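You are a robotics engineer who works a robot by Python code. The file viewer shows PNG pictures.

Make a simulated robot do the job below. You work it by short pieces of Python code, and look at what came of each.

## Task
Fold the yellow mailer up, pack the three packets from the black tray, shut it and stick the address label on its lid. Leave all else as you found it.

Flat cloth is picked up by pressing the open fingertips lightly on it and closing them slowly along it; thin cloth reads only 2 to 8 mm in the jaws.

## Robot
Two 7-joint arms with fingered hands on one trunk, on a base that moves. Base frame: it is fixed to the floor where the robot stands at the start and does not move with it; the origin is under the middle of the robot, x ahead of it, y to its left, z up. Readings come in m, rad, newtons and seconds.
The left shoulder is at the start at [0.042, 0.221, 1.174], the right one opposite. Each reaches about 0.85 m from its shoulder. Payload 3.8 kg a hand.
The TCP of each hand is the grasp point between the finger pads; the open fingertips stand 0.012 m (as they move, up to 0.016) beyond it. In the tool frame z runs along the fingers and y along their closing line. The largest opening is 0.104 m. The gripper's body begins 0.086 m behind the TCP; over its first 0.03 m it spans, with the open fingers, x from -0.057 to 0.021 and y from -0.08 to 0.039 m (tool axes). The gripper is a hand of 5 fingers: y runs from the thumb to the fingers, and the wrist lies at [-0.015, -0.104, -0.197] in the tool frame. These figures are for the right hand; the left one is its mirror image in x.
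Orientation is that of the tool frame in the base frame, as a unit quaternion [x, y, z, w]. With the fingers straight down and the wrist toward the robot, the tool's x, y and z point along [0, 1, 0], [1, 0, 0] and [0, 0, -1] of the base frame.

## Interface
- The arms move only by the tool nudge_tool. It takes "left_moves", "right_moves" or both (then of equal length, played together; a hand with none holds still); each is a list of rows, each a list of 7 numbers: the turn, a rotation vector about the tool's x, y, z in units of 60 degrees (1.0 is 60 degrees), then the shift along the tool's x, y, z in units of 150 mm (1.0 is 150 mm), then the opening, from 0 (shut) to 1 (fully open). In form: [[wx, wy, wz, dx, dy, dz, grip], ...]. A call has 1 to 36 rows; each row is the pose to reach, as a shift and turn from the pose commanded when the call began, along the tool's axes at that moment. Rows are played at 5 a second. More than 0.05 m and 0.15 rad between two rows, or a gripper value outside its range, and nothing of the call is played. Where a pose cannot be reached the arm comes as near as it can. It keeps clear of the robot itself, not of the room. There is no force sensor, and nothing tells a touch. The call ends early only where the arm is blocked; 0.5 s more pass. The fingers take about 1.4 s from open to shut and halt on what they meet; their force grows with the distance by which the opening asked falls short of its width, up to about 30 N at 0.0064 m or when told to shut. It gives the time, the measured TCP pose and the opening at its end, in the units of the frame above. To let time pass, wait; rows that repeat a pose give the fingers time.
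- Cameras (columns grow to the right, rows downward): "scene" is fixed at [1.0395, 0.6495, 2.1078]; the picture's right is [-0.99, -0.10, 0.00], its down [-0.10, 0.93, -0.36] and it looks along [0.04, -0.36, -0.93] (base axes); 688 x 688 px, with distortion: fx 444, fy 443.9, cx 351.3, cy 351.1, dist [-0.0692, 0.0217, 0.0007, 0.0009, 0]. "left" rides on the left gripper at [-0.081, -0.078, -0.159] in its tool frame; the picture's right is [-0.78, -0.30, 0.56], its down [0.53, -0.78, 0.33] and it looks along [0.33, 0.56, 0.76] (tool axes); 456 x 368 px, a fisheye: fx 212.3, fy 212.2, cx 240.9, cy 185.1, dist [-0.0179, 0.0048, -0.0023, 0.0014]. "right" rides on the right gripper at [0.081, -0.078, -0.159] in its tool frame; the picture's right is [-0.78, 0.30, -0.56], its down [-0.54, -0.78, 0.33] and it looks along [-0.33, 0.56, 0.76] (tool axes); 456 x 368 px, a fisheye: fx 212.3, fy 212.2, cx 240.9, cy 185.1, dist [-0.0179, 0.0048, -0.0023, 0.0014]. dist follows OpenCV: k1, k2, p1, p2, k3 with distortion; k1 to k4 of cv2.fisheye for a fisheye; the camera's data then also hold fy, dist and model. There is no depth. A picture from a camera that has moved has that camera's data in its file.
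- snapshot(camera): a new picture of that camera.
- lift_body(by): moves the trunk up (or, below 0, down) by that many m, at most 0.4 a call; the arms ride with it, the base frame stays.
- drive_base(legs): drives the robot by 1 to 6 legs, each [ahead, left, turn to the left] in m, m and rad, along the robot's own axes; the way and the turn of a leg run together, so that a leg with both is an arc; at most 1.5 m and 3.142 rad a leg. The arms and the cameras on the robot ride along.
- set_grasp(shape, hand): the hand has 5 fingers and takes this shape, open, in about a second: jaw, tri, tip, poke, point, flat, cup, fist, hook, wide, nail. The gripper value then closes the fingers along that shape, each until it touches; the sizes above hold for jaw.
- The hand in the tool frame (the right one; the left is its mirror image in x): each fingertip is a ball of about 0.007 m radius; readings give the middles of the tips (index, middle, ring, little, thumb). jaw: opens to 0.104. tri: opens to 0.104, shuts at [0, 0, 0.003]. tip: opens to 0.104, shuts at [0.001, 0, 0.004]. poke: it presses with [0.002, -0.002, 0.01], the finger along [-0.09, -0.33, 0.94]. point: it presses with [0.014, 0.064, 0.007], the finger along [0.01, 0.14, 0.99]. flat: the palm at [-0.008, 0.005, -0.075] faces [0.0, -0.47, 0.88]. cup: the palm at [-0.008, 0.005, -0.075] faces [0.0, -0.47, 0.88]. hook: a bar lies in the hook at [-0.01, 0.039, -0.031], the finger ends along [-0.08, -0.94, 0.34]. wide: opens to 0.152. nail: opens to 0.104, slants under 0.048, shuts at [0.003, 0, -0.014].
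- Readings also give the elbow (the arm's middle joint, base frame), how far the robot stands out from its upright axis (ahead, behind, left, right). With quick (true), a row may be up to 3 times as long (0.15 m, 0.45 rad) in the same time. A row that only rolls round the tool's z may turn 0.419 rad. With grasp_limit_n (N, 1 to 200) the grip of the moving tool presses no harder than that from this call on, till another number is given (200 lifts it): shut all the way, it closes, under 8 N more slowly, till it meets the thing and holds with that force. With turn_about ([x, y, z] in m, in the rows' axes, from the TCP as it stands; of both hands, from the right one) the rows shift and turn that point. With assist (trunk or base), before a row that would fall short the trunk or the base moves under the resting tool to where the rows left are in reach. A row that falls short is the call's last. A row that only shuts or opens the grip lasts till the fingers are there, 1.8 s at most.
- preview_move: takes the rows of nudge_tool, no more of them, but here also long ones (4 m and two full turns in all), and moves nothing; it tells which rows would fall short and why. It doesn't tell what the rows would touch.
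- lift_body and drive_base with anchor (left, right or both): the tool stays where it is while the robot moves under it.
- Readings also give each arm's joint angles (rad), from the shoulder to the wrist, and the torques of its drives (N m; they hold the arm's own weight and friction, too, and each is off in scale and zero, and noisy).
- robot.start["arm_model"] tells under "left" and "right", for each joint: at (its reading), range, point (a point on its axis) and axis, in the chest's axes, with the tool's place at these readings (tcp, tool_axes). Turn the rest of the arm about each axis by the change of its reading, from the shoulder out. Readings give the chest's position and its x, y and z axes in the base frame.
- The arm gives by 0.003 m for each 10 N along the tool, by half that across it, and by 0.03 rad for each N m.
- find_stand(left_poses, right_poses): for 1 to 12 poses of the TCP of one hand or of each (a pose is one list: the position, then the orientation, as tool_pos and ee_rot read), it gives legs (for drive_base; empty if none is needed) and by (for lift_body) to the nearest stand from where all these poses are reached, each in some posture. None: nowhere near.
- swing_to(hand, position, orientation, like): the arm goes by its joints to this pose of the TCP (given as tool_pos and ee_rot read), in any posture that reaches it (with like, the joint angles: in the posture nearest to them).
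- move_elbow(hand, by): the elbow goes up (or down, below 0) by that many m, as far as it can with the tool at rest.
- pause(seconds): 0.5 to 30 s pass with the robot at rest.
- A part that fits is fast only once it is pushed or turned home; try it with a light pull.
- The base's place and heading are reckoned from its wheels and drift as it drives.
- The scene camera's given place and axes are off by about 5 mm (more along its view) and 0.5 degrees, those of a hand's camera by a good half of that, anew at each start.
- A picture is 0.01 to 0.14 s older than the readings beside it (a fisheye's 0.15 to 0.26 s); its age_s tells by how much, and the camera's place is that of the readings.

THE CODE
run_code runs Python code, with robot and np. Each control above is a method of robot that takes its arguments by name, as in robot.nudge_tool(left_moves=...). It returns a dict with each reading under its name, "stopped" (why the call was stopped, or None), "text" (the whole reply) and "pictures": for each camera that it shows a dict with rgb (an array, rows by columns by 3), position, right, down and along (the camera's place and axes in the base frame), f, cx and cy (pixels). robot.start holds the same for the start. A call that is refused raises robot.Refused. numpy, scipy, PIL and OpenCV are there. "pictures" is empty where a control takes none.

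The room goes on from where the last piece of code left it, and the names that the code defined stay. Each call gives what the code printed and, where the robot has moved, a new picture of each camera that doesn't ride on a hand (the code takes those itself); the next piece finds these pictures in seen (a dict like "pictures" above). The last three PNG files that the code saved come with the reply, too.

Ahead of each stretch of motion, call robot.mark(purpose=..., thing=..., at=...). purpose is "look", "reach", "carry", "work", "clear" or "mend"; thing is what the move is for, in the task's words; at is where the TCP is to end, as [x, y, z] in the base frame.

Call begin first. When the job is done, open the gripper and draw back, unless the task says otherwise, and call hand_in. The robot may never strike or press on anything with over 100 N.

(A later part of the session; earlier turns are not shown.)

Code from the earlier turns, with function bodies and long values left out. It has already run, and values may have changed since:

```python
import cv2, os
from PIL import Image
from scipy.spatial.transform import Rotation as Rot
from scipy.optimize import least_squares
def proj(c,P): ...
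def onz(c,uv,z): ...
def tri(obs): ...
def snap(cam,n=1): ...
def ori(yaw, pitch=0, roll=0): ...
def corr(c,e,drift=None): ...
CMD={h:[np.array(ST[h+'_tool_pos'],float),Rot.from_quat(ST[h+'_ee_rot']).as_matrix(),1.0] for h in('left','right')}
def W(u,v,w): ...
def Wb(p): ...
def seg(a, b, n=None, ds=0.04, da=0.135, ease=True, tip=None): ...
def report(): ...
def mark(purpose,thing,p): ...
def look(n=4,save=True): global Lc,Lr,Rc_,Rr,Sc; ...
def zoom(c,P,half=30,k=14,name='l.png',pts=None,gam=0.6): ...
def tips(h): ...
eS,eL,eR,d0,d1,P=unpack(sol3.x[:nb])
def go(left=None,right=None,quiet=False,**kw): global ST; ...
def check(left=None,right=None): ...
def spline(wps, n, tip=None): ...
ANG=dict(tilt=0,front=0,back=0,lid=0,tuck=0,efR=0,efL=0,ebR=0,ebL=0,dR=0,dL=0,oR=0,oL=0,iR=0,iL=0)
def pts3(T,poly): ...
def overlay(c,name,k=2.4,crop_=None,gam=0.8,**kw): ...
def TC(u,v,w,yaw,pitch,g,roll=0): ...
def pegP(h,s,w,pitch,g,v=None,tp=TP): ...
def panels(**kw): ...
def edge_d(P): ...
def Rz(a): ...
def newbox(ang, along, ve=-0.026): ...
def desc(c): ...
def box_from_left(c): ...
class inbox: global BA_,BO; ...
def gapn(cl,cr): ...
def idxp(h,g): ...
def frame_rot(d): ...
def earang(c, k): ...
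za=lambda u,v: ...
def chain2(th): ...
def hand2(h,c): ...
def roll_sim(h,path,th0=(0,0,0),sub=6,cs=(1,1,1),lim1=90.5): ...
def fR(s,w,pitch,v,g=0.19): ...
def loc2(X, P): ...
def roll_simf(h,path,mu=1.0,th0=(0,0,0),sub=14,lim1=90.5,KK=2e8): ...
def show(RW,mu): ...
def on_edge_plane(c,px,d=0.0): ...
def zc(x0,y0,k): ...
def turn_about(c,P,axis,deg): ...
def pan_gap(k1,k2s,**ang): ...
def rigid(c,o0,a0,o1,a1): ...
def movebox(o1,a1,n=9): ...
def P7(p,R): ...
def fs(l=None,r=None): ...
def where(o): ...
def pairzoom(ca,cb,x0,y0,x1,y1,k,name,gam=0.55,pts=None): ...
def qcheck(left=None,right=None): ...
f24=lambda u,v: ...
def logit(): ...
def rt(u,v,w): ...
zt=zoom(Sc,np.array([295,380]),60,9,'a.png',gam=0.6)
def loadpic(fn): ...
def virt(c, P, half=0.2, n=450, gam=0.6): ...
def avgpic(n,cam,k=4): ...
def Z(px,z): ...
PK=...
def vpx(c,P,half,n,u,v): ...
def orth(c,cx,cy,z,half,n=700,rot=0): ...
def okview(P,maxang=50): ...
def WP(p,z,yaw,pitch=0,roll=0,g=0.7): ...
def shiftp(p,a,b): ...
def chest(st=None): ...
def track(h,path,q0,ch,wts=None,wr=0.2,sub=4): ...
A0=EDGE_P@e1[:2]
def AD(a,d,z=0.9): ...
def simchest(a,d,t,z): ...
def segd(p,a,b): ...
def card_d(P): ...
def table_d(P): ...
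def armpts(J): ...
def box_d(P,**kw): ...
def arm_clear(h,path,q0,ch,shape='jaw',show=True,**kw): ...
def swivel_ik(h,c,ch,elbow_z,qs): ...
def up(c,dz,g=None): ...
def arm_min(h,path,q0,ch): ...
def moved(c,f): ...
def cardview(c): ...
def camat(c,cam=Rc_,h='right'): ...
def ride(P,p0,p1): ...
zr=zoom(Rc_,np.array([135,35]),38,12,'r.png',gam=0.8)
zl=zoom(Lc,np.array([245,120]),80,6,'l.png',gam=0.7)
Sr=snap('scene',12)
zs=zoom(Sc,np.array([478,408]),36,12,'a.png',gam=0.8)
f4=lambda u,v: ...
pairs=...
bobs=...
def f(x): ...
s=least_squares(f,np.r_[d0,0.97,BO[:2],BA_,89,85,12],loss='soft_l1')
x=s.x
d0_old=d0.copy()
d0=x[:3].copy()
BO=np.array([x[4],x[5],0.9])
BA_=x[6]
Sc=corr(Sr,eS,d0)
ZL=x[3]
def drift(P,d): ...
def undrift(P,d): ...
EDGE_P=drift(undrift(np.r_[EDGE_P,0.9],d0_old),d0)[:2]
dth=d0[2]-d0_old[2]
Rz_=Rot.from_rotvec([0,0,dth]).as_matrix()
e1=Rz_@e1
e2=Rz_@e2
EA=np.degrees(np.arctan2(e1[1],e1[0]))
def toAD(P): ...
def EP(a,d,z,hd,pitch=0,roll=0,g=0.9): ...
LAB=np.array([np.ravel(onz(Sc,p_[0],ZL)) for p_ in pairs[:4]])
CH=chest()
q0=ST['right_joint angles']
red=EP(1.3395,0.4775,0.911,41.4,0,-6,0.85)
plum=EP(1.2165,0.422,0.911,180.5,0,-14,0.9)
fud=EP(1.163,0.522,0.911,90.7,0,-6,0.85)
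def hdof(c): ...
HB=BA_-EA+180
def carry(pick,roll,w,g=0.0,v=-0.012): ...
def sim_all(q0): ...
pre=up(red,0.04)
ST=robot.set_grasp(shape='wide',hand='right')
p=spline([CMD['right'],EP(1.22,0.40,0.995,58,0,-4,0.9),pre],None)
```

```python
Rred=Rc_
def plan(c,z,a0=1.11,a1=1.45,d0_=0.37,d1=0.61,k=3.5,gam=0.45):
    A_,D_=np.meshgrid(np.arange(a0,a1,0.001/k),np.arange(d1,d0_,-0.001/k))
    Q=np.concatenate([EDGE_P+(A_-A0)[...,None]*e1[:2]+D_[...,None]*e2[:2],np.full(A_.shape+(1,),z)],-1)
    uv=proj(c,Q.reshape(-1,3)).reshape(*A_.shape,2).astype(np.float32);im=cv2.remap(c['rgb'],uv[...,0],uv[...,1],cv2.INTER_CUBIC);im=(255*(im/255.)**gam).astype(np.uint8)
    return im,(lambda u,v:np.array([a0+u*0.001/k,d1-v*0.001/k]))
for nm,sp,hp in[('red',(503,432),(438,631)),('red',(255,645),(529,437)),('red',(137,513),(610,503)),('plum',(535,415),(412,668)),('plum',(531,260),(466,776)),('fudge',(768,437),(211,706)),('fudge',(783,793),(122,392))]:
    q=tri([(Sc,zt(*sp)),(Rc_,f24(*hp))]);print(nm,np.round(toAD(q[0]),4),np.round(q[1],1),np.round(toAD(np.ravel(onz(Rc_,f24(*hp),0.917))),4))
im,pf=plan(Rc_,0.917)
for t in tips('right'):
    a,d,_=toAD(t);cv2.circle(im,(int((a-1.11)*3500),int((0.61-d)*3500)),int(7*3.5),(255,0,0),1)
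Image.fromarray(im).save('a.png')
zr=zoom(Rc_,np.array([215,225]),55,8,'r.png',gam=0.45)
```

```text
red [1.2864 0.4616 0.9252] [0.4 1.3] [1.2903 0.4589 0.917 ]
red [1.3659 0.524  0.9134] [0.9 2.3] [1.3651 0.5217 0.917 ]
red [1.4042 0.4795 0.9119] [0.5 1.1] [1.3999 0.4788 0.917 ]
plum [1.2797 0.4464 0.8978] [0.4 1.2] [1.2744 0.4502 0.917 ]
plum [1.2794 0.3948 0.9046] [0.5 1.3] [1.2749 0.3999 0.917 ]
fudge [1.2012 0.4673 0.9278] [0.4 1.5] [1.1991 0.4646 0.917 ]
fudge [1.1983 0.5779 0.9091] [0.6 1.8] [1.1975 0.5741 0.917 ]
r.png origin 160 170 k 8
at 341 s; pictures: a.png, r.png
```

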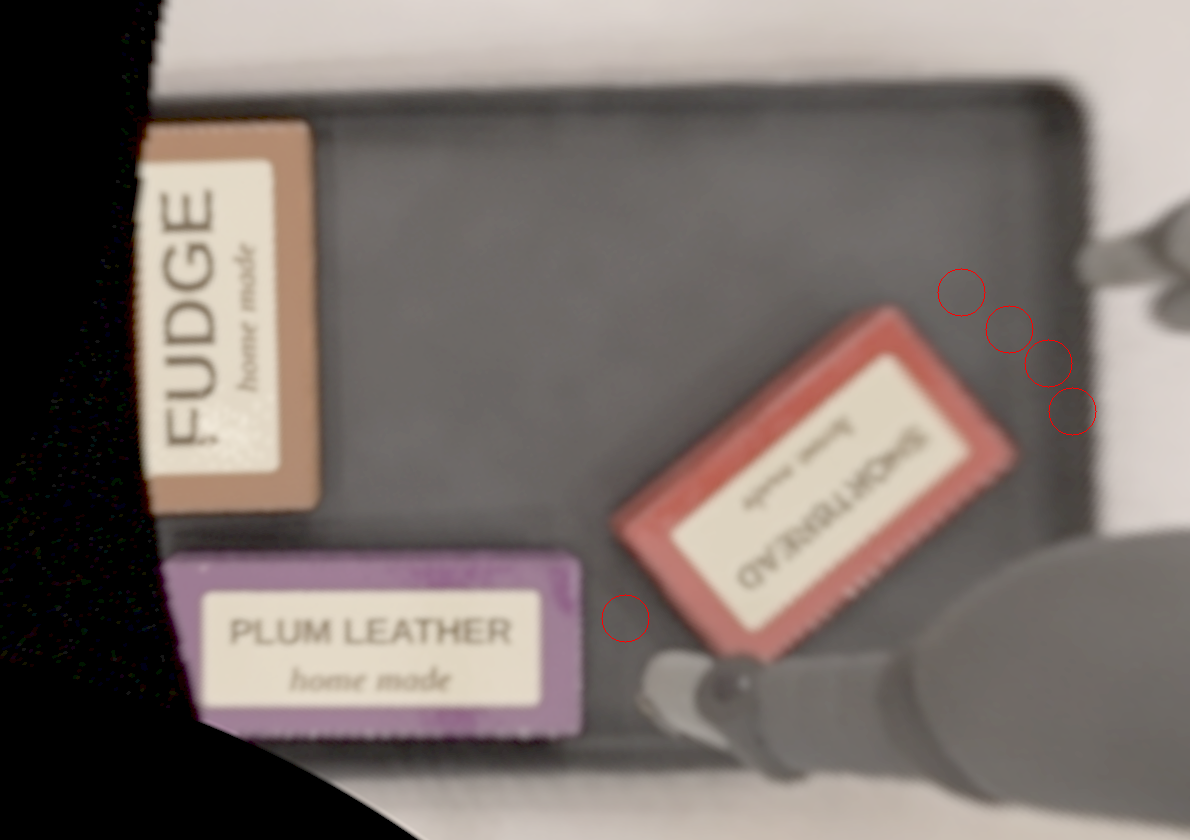

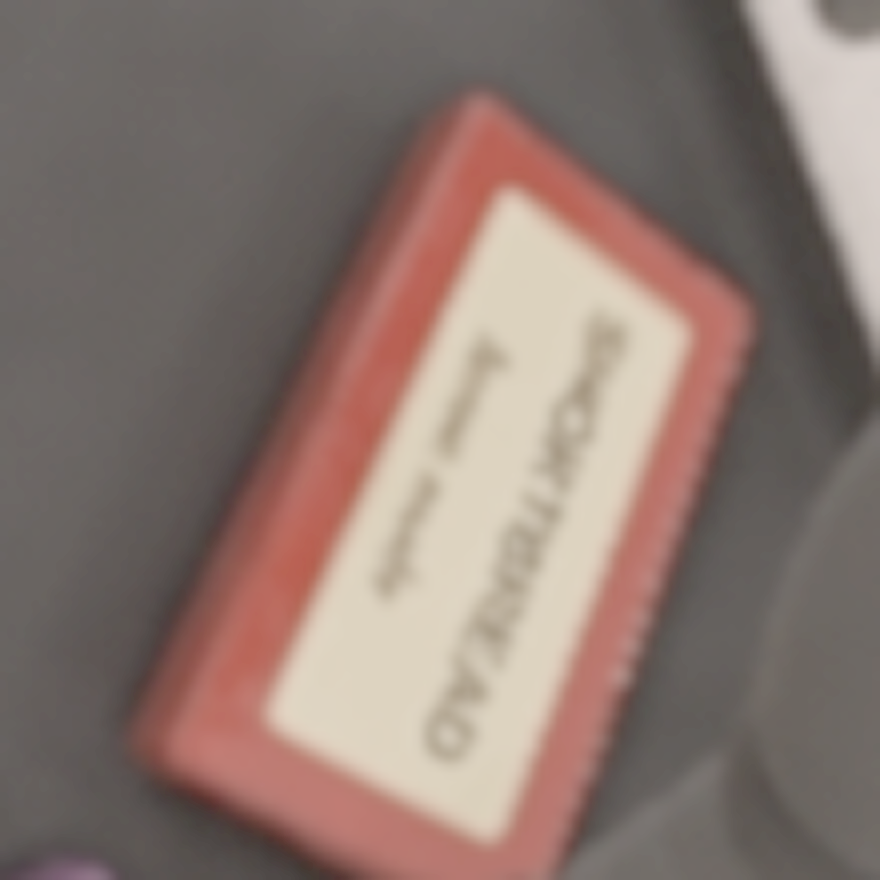

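```python
red=EP(1.3400,0.4755,0.9150,40.8,0,-6,0.78)
c0=CMD['right'];p=[[c[0],c[1],0.78] for c in seg(c0,red,4)]+[[red[0],red[1],0.0]]
mark('reach','red packet',red[0]);go(right=p,grasp_limit_n=10)
print(ST['right_fingertips'],np.round(toAD(tips('right')),4).tolist());look(5)
```

```text
t 343.8
left box [-0.3555 -0.0441  0.0957] err [0.0006 0.0001 0.001 ] rot [0.0033 0.0018 0.0007] w 0.0001 q [0.517, 0.885, 0.0, 1.923, 1.834, -1.449, -0.789] tq [9.72, 7.89, 6.0, 3.55, 0.75, 0.7, -0.02]
right box [ 0.6402 -0.0986  0.0163] err [0.0005 0.0002 0.0013] rot [ 0.004  -0.0043  0.0023] w 0.0998 q [0.801, 1.216, -0.223, 0.934, 0.497, -1.419, 0.885] tq [9.03, 11.94, 4.66, 3.81, -0.51, 0.26, 0.0]
[[0.0054, 0.0535, 0.0043], [-0.0104, 0.052, 0.0041], [-0.0272, 0.0531, 0.0008], [-0.0428, 0.0586, -0.0198], [0.0007, -0.0624, 0.001]] [[1.3775, 0.5147, 0.9117], [1.3866, 0.5018, 0.9135], [1.3982, 0.4902, 0.9185], [1.4111, 0.4835, 0.9406], [1.2928, 0.4355, 0.9149]]
at 344 s; pictures: scene, l.png, r.png, a.png
```

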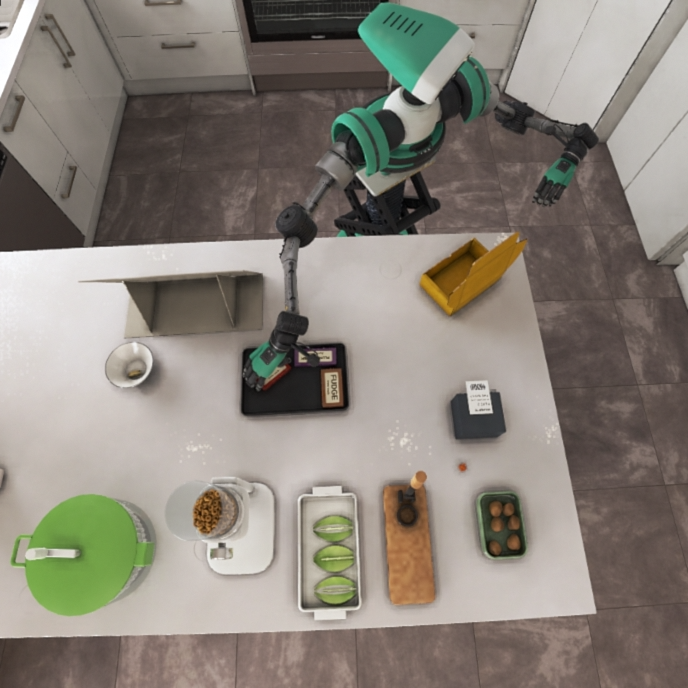

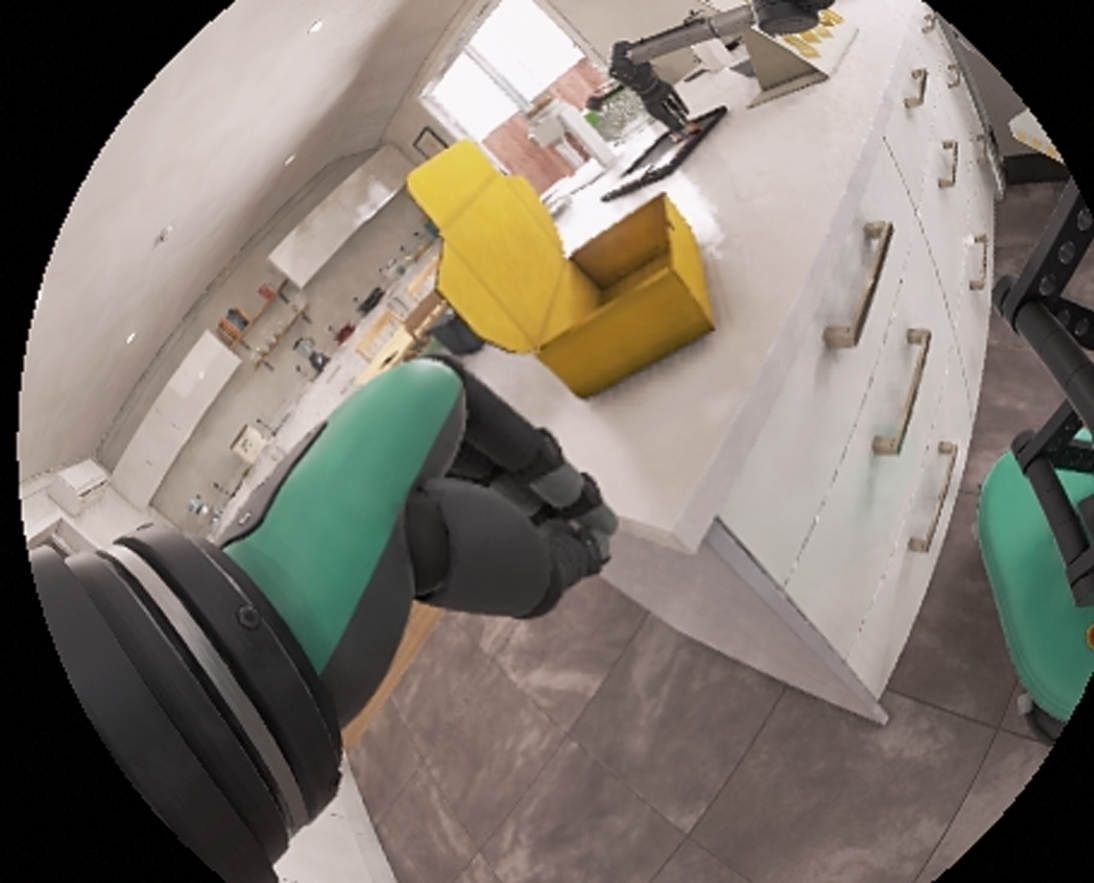

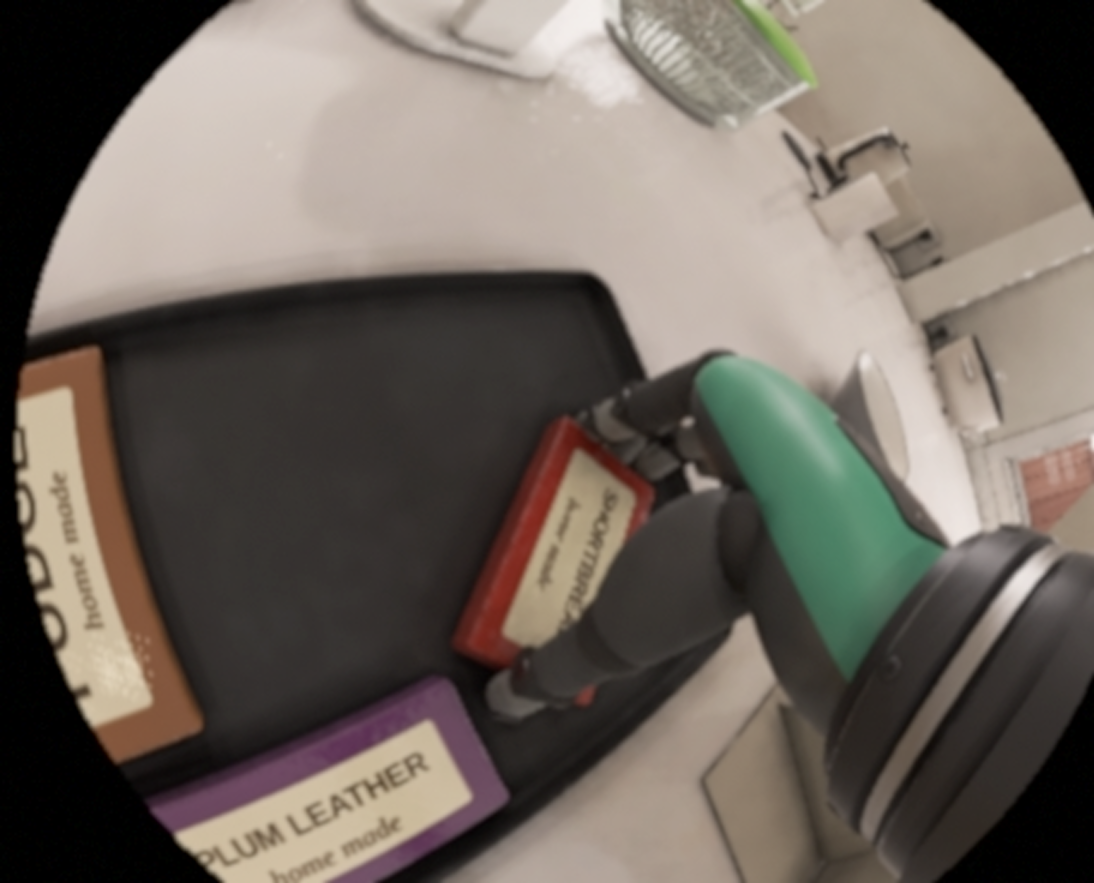

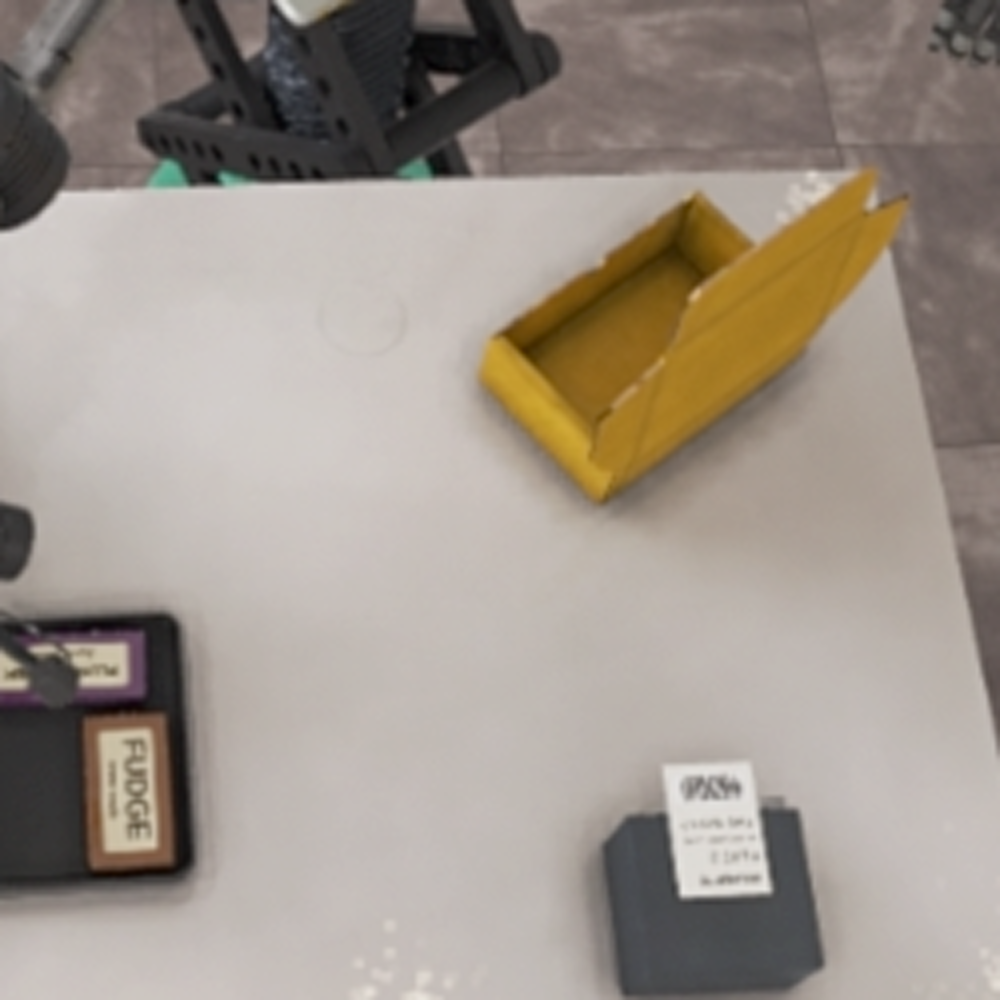

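```python
Rg=Rc_;c0=CMD['right']
p=[up(c0,0.006),up(c0,0.018),up(c0,0.032)]
mark('carry','red packet',W(0,-0.012,0.014));go(right=p,quiet=True);print(ST['right_gripper_width'],ST['right_fingertips']);look(5,False)
pairzoom(Rg,Rc_,170,150,300,310,5,'r.png',gam=0.6)
for nm,a,b in[('plum',(412,668),(445,677)),('plum',(466,776),(509,801)),('fudge',(211,706),(203,727)),('fudge',(122,392),(100,347)),('plumlab',(400,703),(433,719)),('plumlab',(434,771),(473,796)),('fudgelab',(173,684),(152,705)),('fudgelab',(101,427),(71,387)),('tray',(558,308),(592,272))]:
    q=tri([(Rred,f24(*a)),(Rg,f24(*b))]);print(nm,np.round(toAD(q[0]),4),np.round(q[1],1))
```

```text
0.0977 [[0.0064, 0.0551, 0.004], [-0.0104, 0.052, 0.0041], [-0.0263, 0.0509, -0.0005], [-0.0432, 0.0583, -0.0199], [0.0005, -0.0597, 0.0001]]
plum [1.2805 0.4449 0.8967] [0.2 0.3]
plum [1.277  0.395  0.9081] [0.6 0.7]
fudge [1.1979 0.4635 0.908 ] [0.6 0.8]
fudge [1.1973 0.574  0.9171] [0.3 0.3]
plumlab [1.2673 0.4358 0.9041] [0.2 0.3]
plumlab [1.2668 0.403  0.9049] [0.3 0.4]
fudgelab [1.1941 0.4792 0.9476] [0.5 0.7]
fudgelab [1.1885 0.5604 0.9244] [0.5 0.6]
tray [1.4206 0.591  0.9104] [0.5 0.6]
at 345 s; pictures: scene, r.png
```

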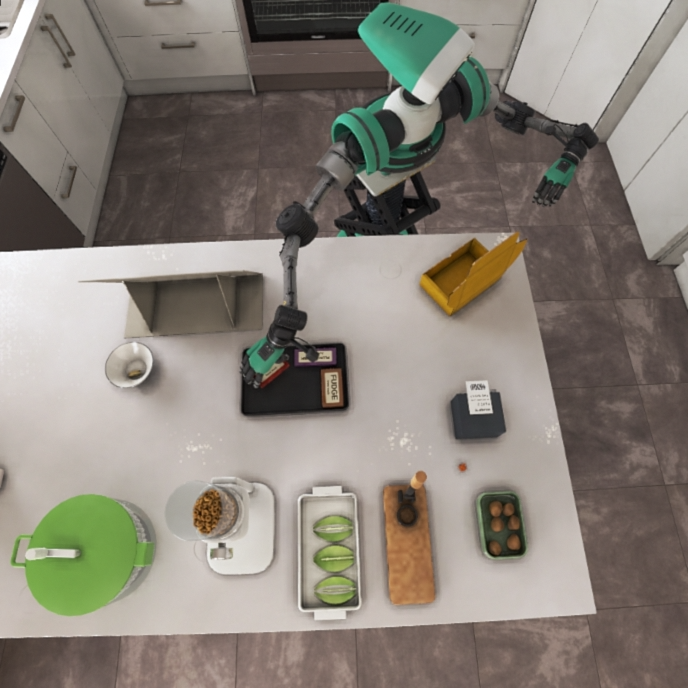

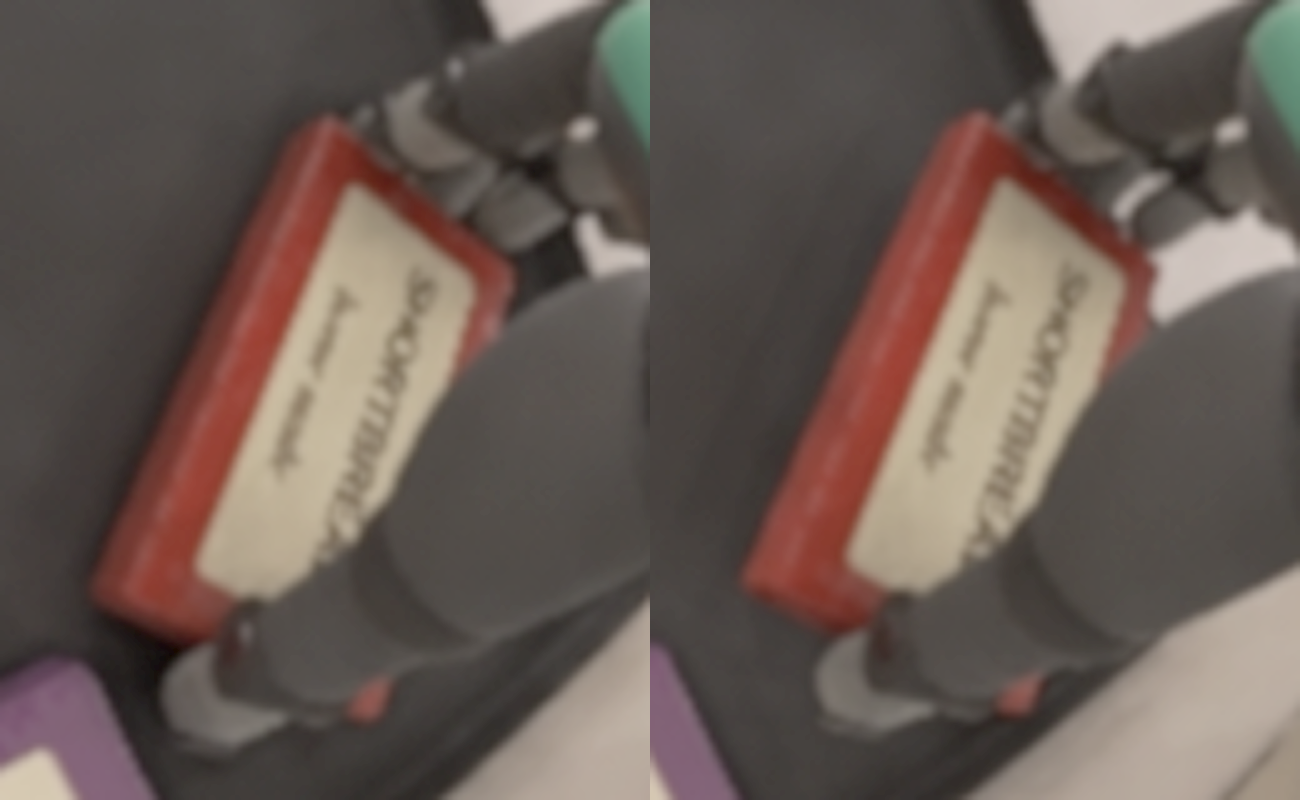

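```python
wps=carry(red,-6,0.0145,0.0,-0.010);wps=[CMD['right']]+wps[2:-2]
p=spline(wps,None);print(len(p));o=arm_clear('right',[[c[0],c[1],0.7] for c in p],ST['right_joint angles'],chest(),'wide')
if check(right=p):
    go(right=p);print(toAD(ST['right_elbow']),ST['right_fingertips']);look(6);overlay(Rc_,'r.png')
```

```text
25
{'arm-table': '48 elbow@10', 'arm-card': '70 fore@1', 'hand-card': '100 palm@3', 'arm-box': '34 wrist@24', 'hand-box': '21 thumb@23'} Jmargin 0.36 J6@24 err 0.0000 elbow end [1.14 0.12 1.03] q [ 1.08  0.79 -0.55  1.77  1.63 -1.64 -0.84]
t 350.4
left box [-0.3554 -0.044   0.0958] err [0.0007 0.0001 0.0011] rot [0.0033 0.0018 0.0007] w 0.0001 q [0.513, 0.878, 0.002, 1.922, 1.827, -1.454, -0.791] tq [9.48, 6.94, 6.14, 3.29, 0.86, 0.68, -0.01]
right box [ 0.0242 -0.0131  0.0933] err [-0.0008  0.0009 -0.0007] rot [ 0.0001  0.0007 -0.0038] w 0.0993 q [1.185, 0.885, -0.721, 1.759, 1.737, -1.532, -0.855] tq [14.19, 2.87, 7.52, 1.92, 0.53, 0.76, 0.03]
[1.1503 0.1302 1.0532] [[0.0051, 0.0525, 0.0051], [-0.0113, 0.0512, 0.0036], [-0.0276, 0.0503, 0.0017], [-0.0432, 0.0583, -0.0199], [0.0005, -0.0597, 0.0001]]
at 350 s; pictures: scene, l.png, a.png, r.png
```

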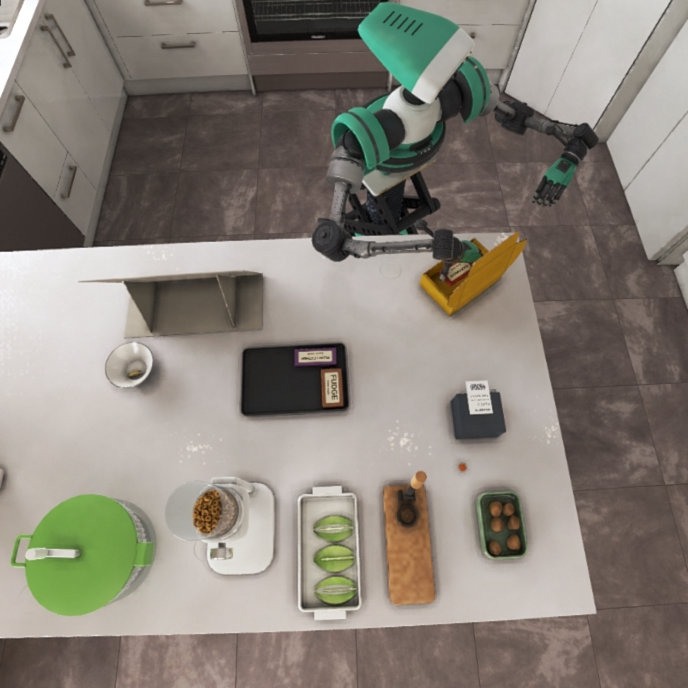

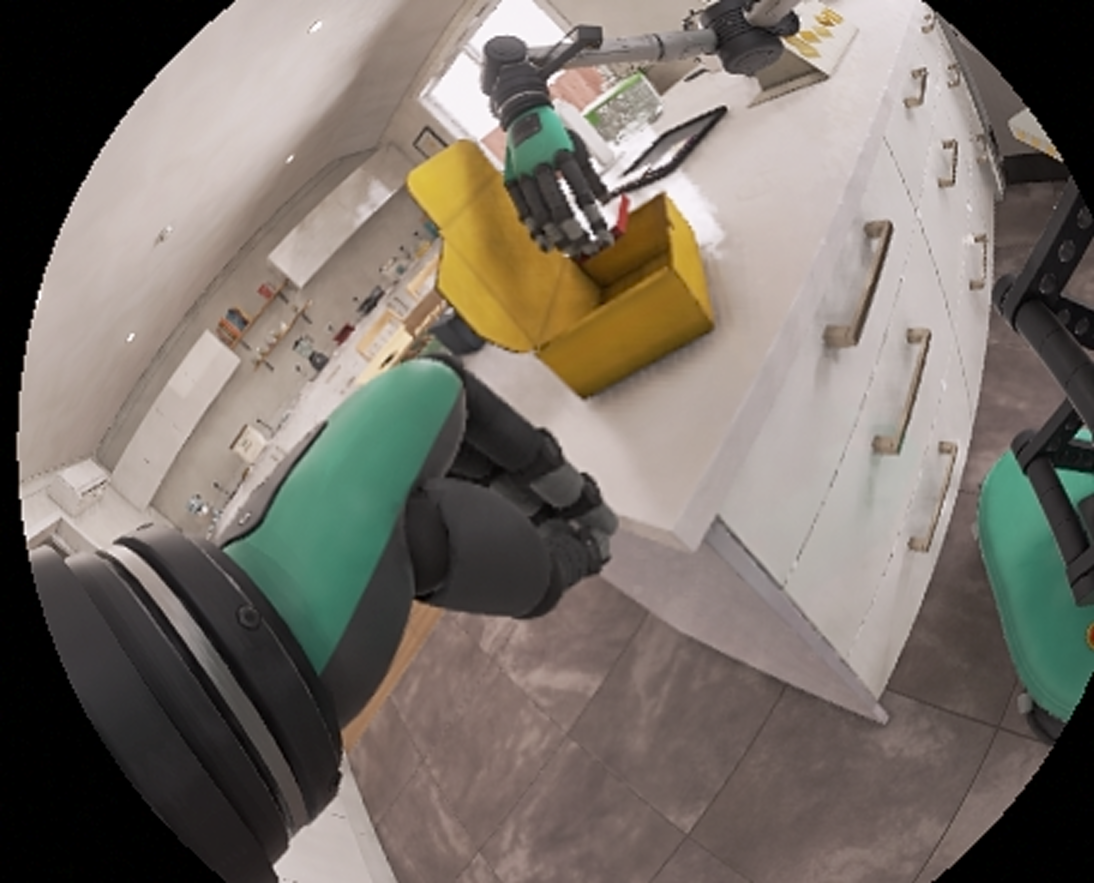

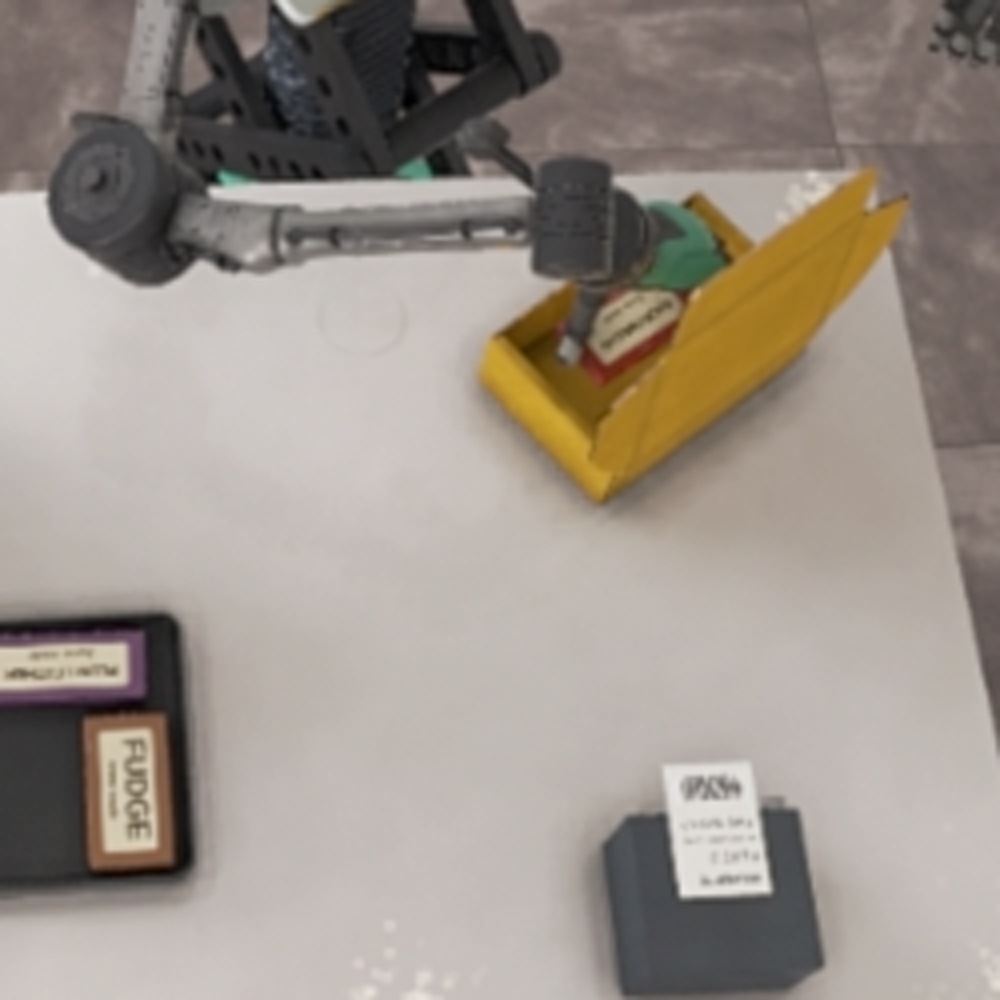

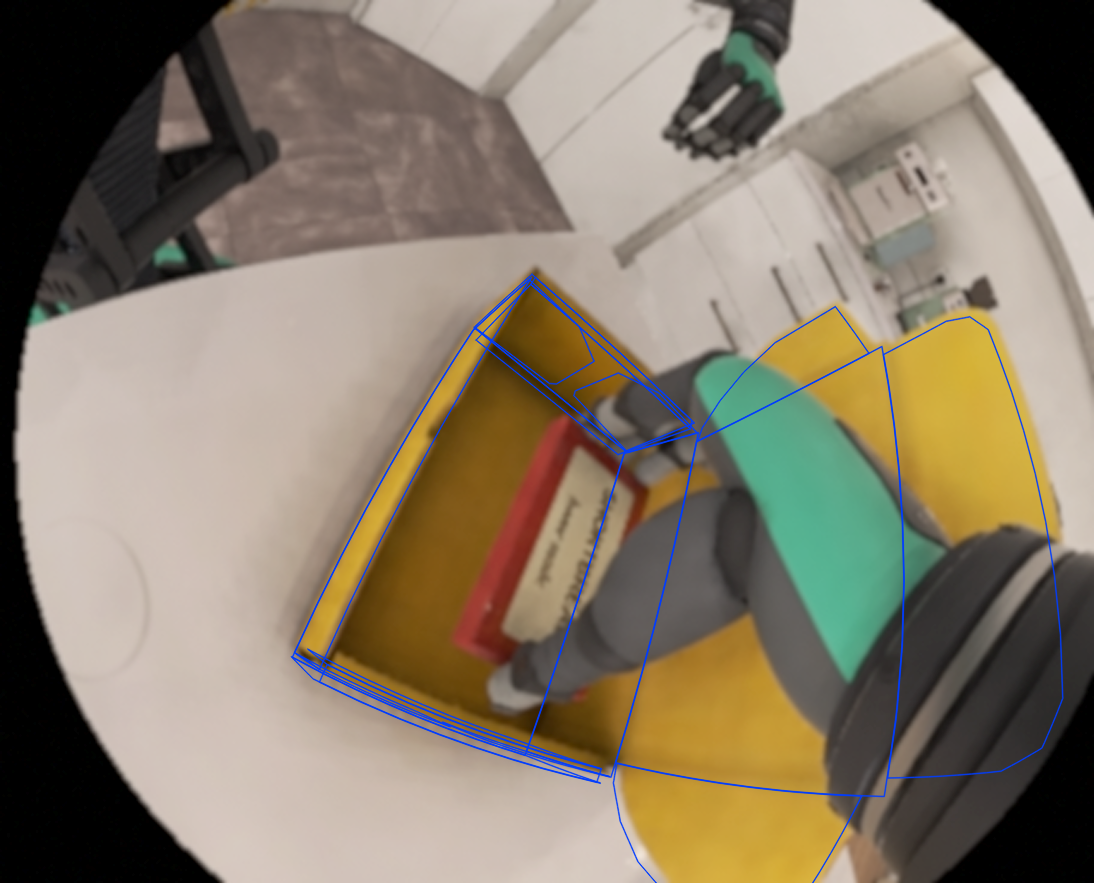

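```python
pl=TC(-0.004,-0.011,0.0148,180,0,0.0,-6)
p1=spline([CMD['right'],up(TC(-0.002,-0.011,0.0148,180,0,0.0,-6),0.035),pl],5)
rel=[[pl[0],pl[1],0.8]]
o=arm_clear('right',[[c[0],c[1],0.75] for c in p1],ST['right_joint angles'],chest(),'wide')
mark('carry','red packet',pl[0]);go(right=p1+rel,quiet=True);report();print(np.round(Wb(tips('right')),4).tolist(),toAD(ST['right_elbow']))
Rp=corr(snap('right',4),eR)
pre=EP(1.2150,0.421,0.950,180.5,0,-14,0.95)
c0=CMD['right']
p2=spline([c0,up(c0,0.04,0.8),TC(0.012,-0.016,0.092,180,0,0.85,-8),TC(0.15,-0.035,0.102,176,0,0.9,-11),EP(1.08,0.345,1.0,195,0,-14,0.95),up(pre,0.015),pre],None)
o=arm_clear('right',p2,ST['right_joint angles'],chest(),'wide')
if check(right=p2):
    mark('reach','plum packet',pre[0]);go(right=p2);print(toAD(ST['right_elbow']),ST['right_fingertips'],np.round(toAD(tips('right')),4).tolist());look(8)
    overlay(Rp,'l.png')
```

```text
{'arm-table': '60 elbow@4', 'arm-card': '171 elbow@4', 'hand-card': '452 cam@0', 'arm-box': '10 wrist@2', 'hand-box': '21 middle@4'} Jmargin 0.49 J6@0 err 0.0000 elbow end [1.15 0.12 1.02] q [ 1.06  0.85 -0.8   1.77  1.63 -1.38 -0.9 ]
left box [-0.3556 -0.044   0.0957] err [0.0006 0.0001 0.001 ] rot [0.0033 0.0018 0.0007] w 0.0001 q [0.513, 0.878, 0.002, 1.922, 1.827, -1.454, -0.789] tq [9.14, 7.23, 5.87, 3.37, 0.75, 0.71, -0.02]
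right box [-0.0042 -0.0091  0.0142] err [-0.0002  0.0019 -0.0006] rot [-0.0007  0.0026 -0.0055] w 0.123 q [1.063, 0.855, -0.806, 1.773, 1.632, -1.372, -0.895] tq [14.37, 2.18, 7.33, 2.78, 0.6, 0.58, 0.02]
[[-0.0715, -0.0154, 0.0168], [-0.0718, 0.0026, 0.0166], [-0.0719, 0.0176, 0.0218], [-0.0705, 0.0322, 0.0439], [0.0639, -0.0095, 0.0168]] [1.1499 0.12   1.0275]
{'arm-table': '69 elbow@0', 'arm-card': '23 fore@14', 'hand-card': '47 cam@13', 'arm-box': '10 wrist@0', 'hand-box': '19 middle@0'} Jmargin 0.49 J6@13 err 0.0000 elbow end [1.29 0.06 1.12] q [ 0.82  1.45 -0.46  0.92  2.02 -1.47 -1.66]
t 356.5
left box [-0.3556 -0.0442  0.0958] err [ 0.0005 -0.0001  0.0011] rot [0.0033 0.0018 0.0007] w 0.0001 q [0.513, 0.878, 0.002, 1.922, 1.827, -1.454, -0.791] tq [9.77, 7.47, 5.99, 3.48, 0.73, 0.74, -0.01]
right box [ 0.5068 -0.0707  0.0517] err [0.0006 0.0003 0.0017] rot [-0.0015  0.0004  0.0025] w 0.1446 q [0.826, 1.436, -0.443, 0.901, 1.995, -1.487, -1.665] tq [7.87, 12.35, 5.75, 1.51, 0.87, 0.28, 0.04]
[1.291  0.0621 1.1131] [[0.0054, 0.0774, -0.0111], [-0.0113, 0.0795, -0.0098], [-0.0277, 0.0797, -0.0143], [-0.0451, 0.0751, -0.0347], [0.0004, -0.0799, -0.011]] [[1.138, 0.4128, 0.9611], [1.1357, 0.4293, 0.9639], [1.1353, 0.4442, 0.9722], [1.1398, 0.4562, 0.9962], [1.2952, 0.4195, 0.9623]]
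at 356 s; pictures: scene, r.png, a.png, l.png
```

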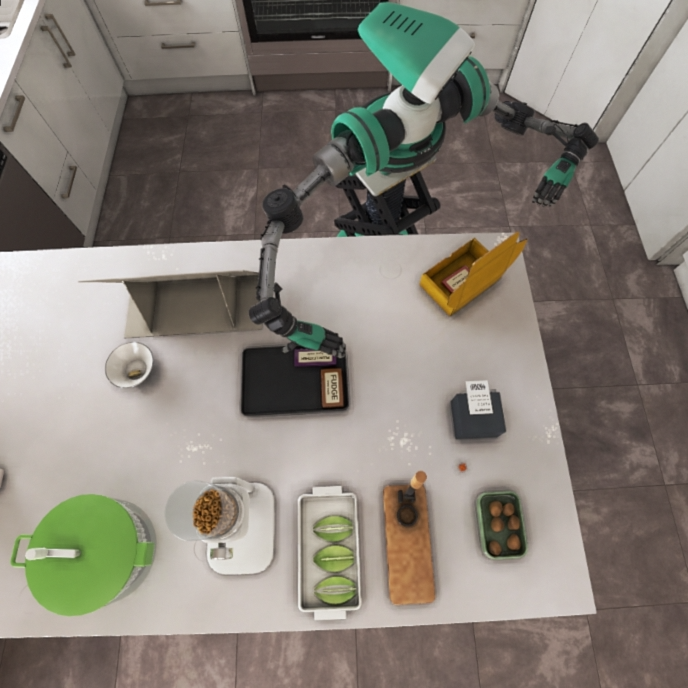

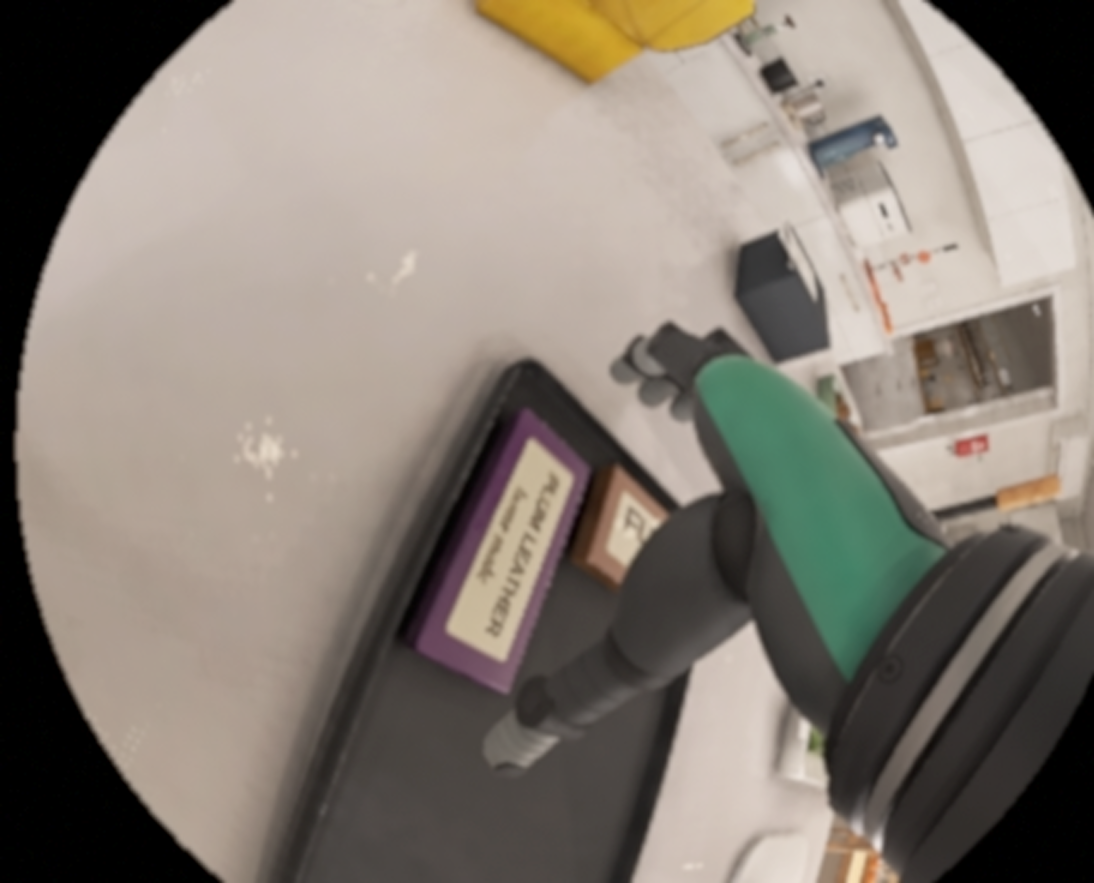

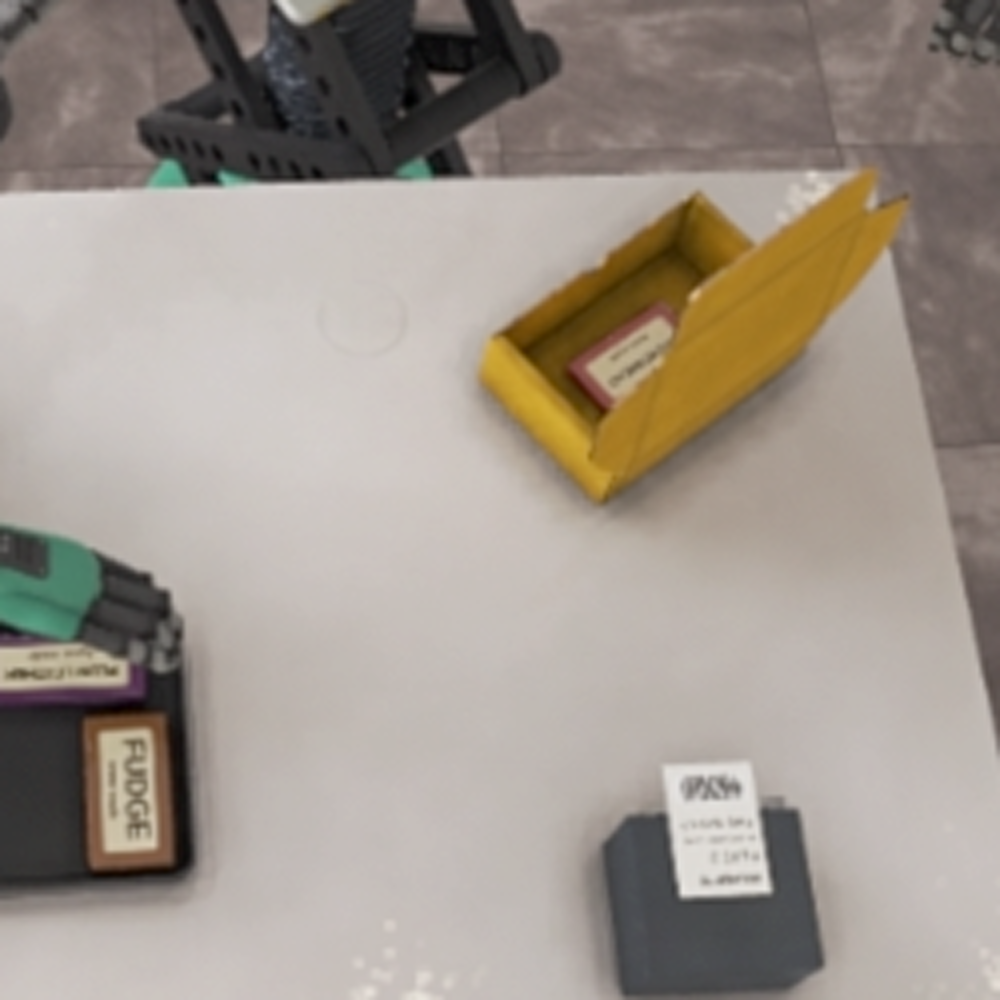

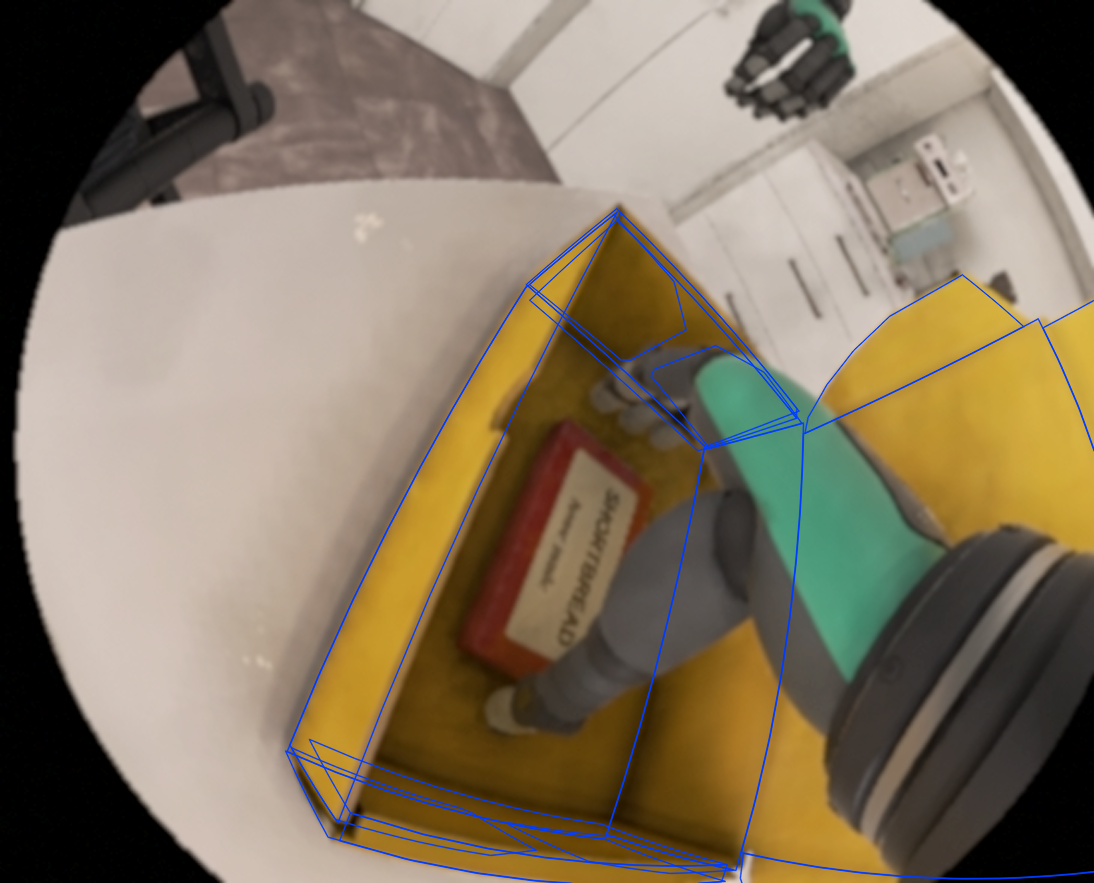

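```python
Rplum=Rc_
zr=zoom(Rc_,np.array([222,218]),75,6,'r.png',gam=0.42)
for nm,a,b in[('plumlab FR',(400,703),(503,664)),('plumlab NR',(434,771),(447,631)),('plumlab FL',(171,795),(577,471)),('plum FR',(412,668),(508,694)),('plum NR',(466,776),(417,648)),('fudge NR',(211,706),(583,563)),('fudgelab NR',(173,684),(606,549))]:
    q=tri([(Rred,f24(*a)),(Rplum,f24(*b))]);print(nm,np.round(toAD(q[0]),4),np.round(q[1],1))
im,pf=plan(Rc_,0.916,1.10,1.33,0.37,0.52,5)
for t in tips('right'):
    a,d,_=toAD(t);cv2.circle(im,(int((a-1.10)*5000),int((0.52-d)*5000)),int(7*5),(255,0,0),1)
Image.fromarray(im).save('a.png')
```

```text
r.png origin 147 143 k 6
plumlab FR [1.2648 0.4402 0.9173] [0.7 0.6]
plumlab NR [1.2641 0.4093 0.9176] [0.3 0.3]
plumlab FL [1.1676 0.4402 0.918 ] [2.2 1.8]
plum FR [1.2755 0.4499 0.9154] [0.6 0.5]
plum NR [1.2753 0.4004 0.9174] [0.6 0.7]
fudge NR [1.2007 0.4651 0.9157] [2.  1.5]
fudgelab NR [1.1893 0.4755 0.9179] [0.2 0.1]
at 356 s; pictures: r.png, a.png
```

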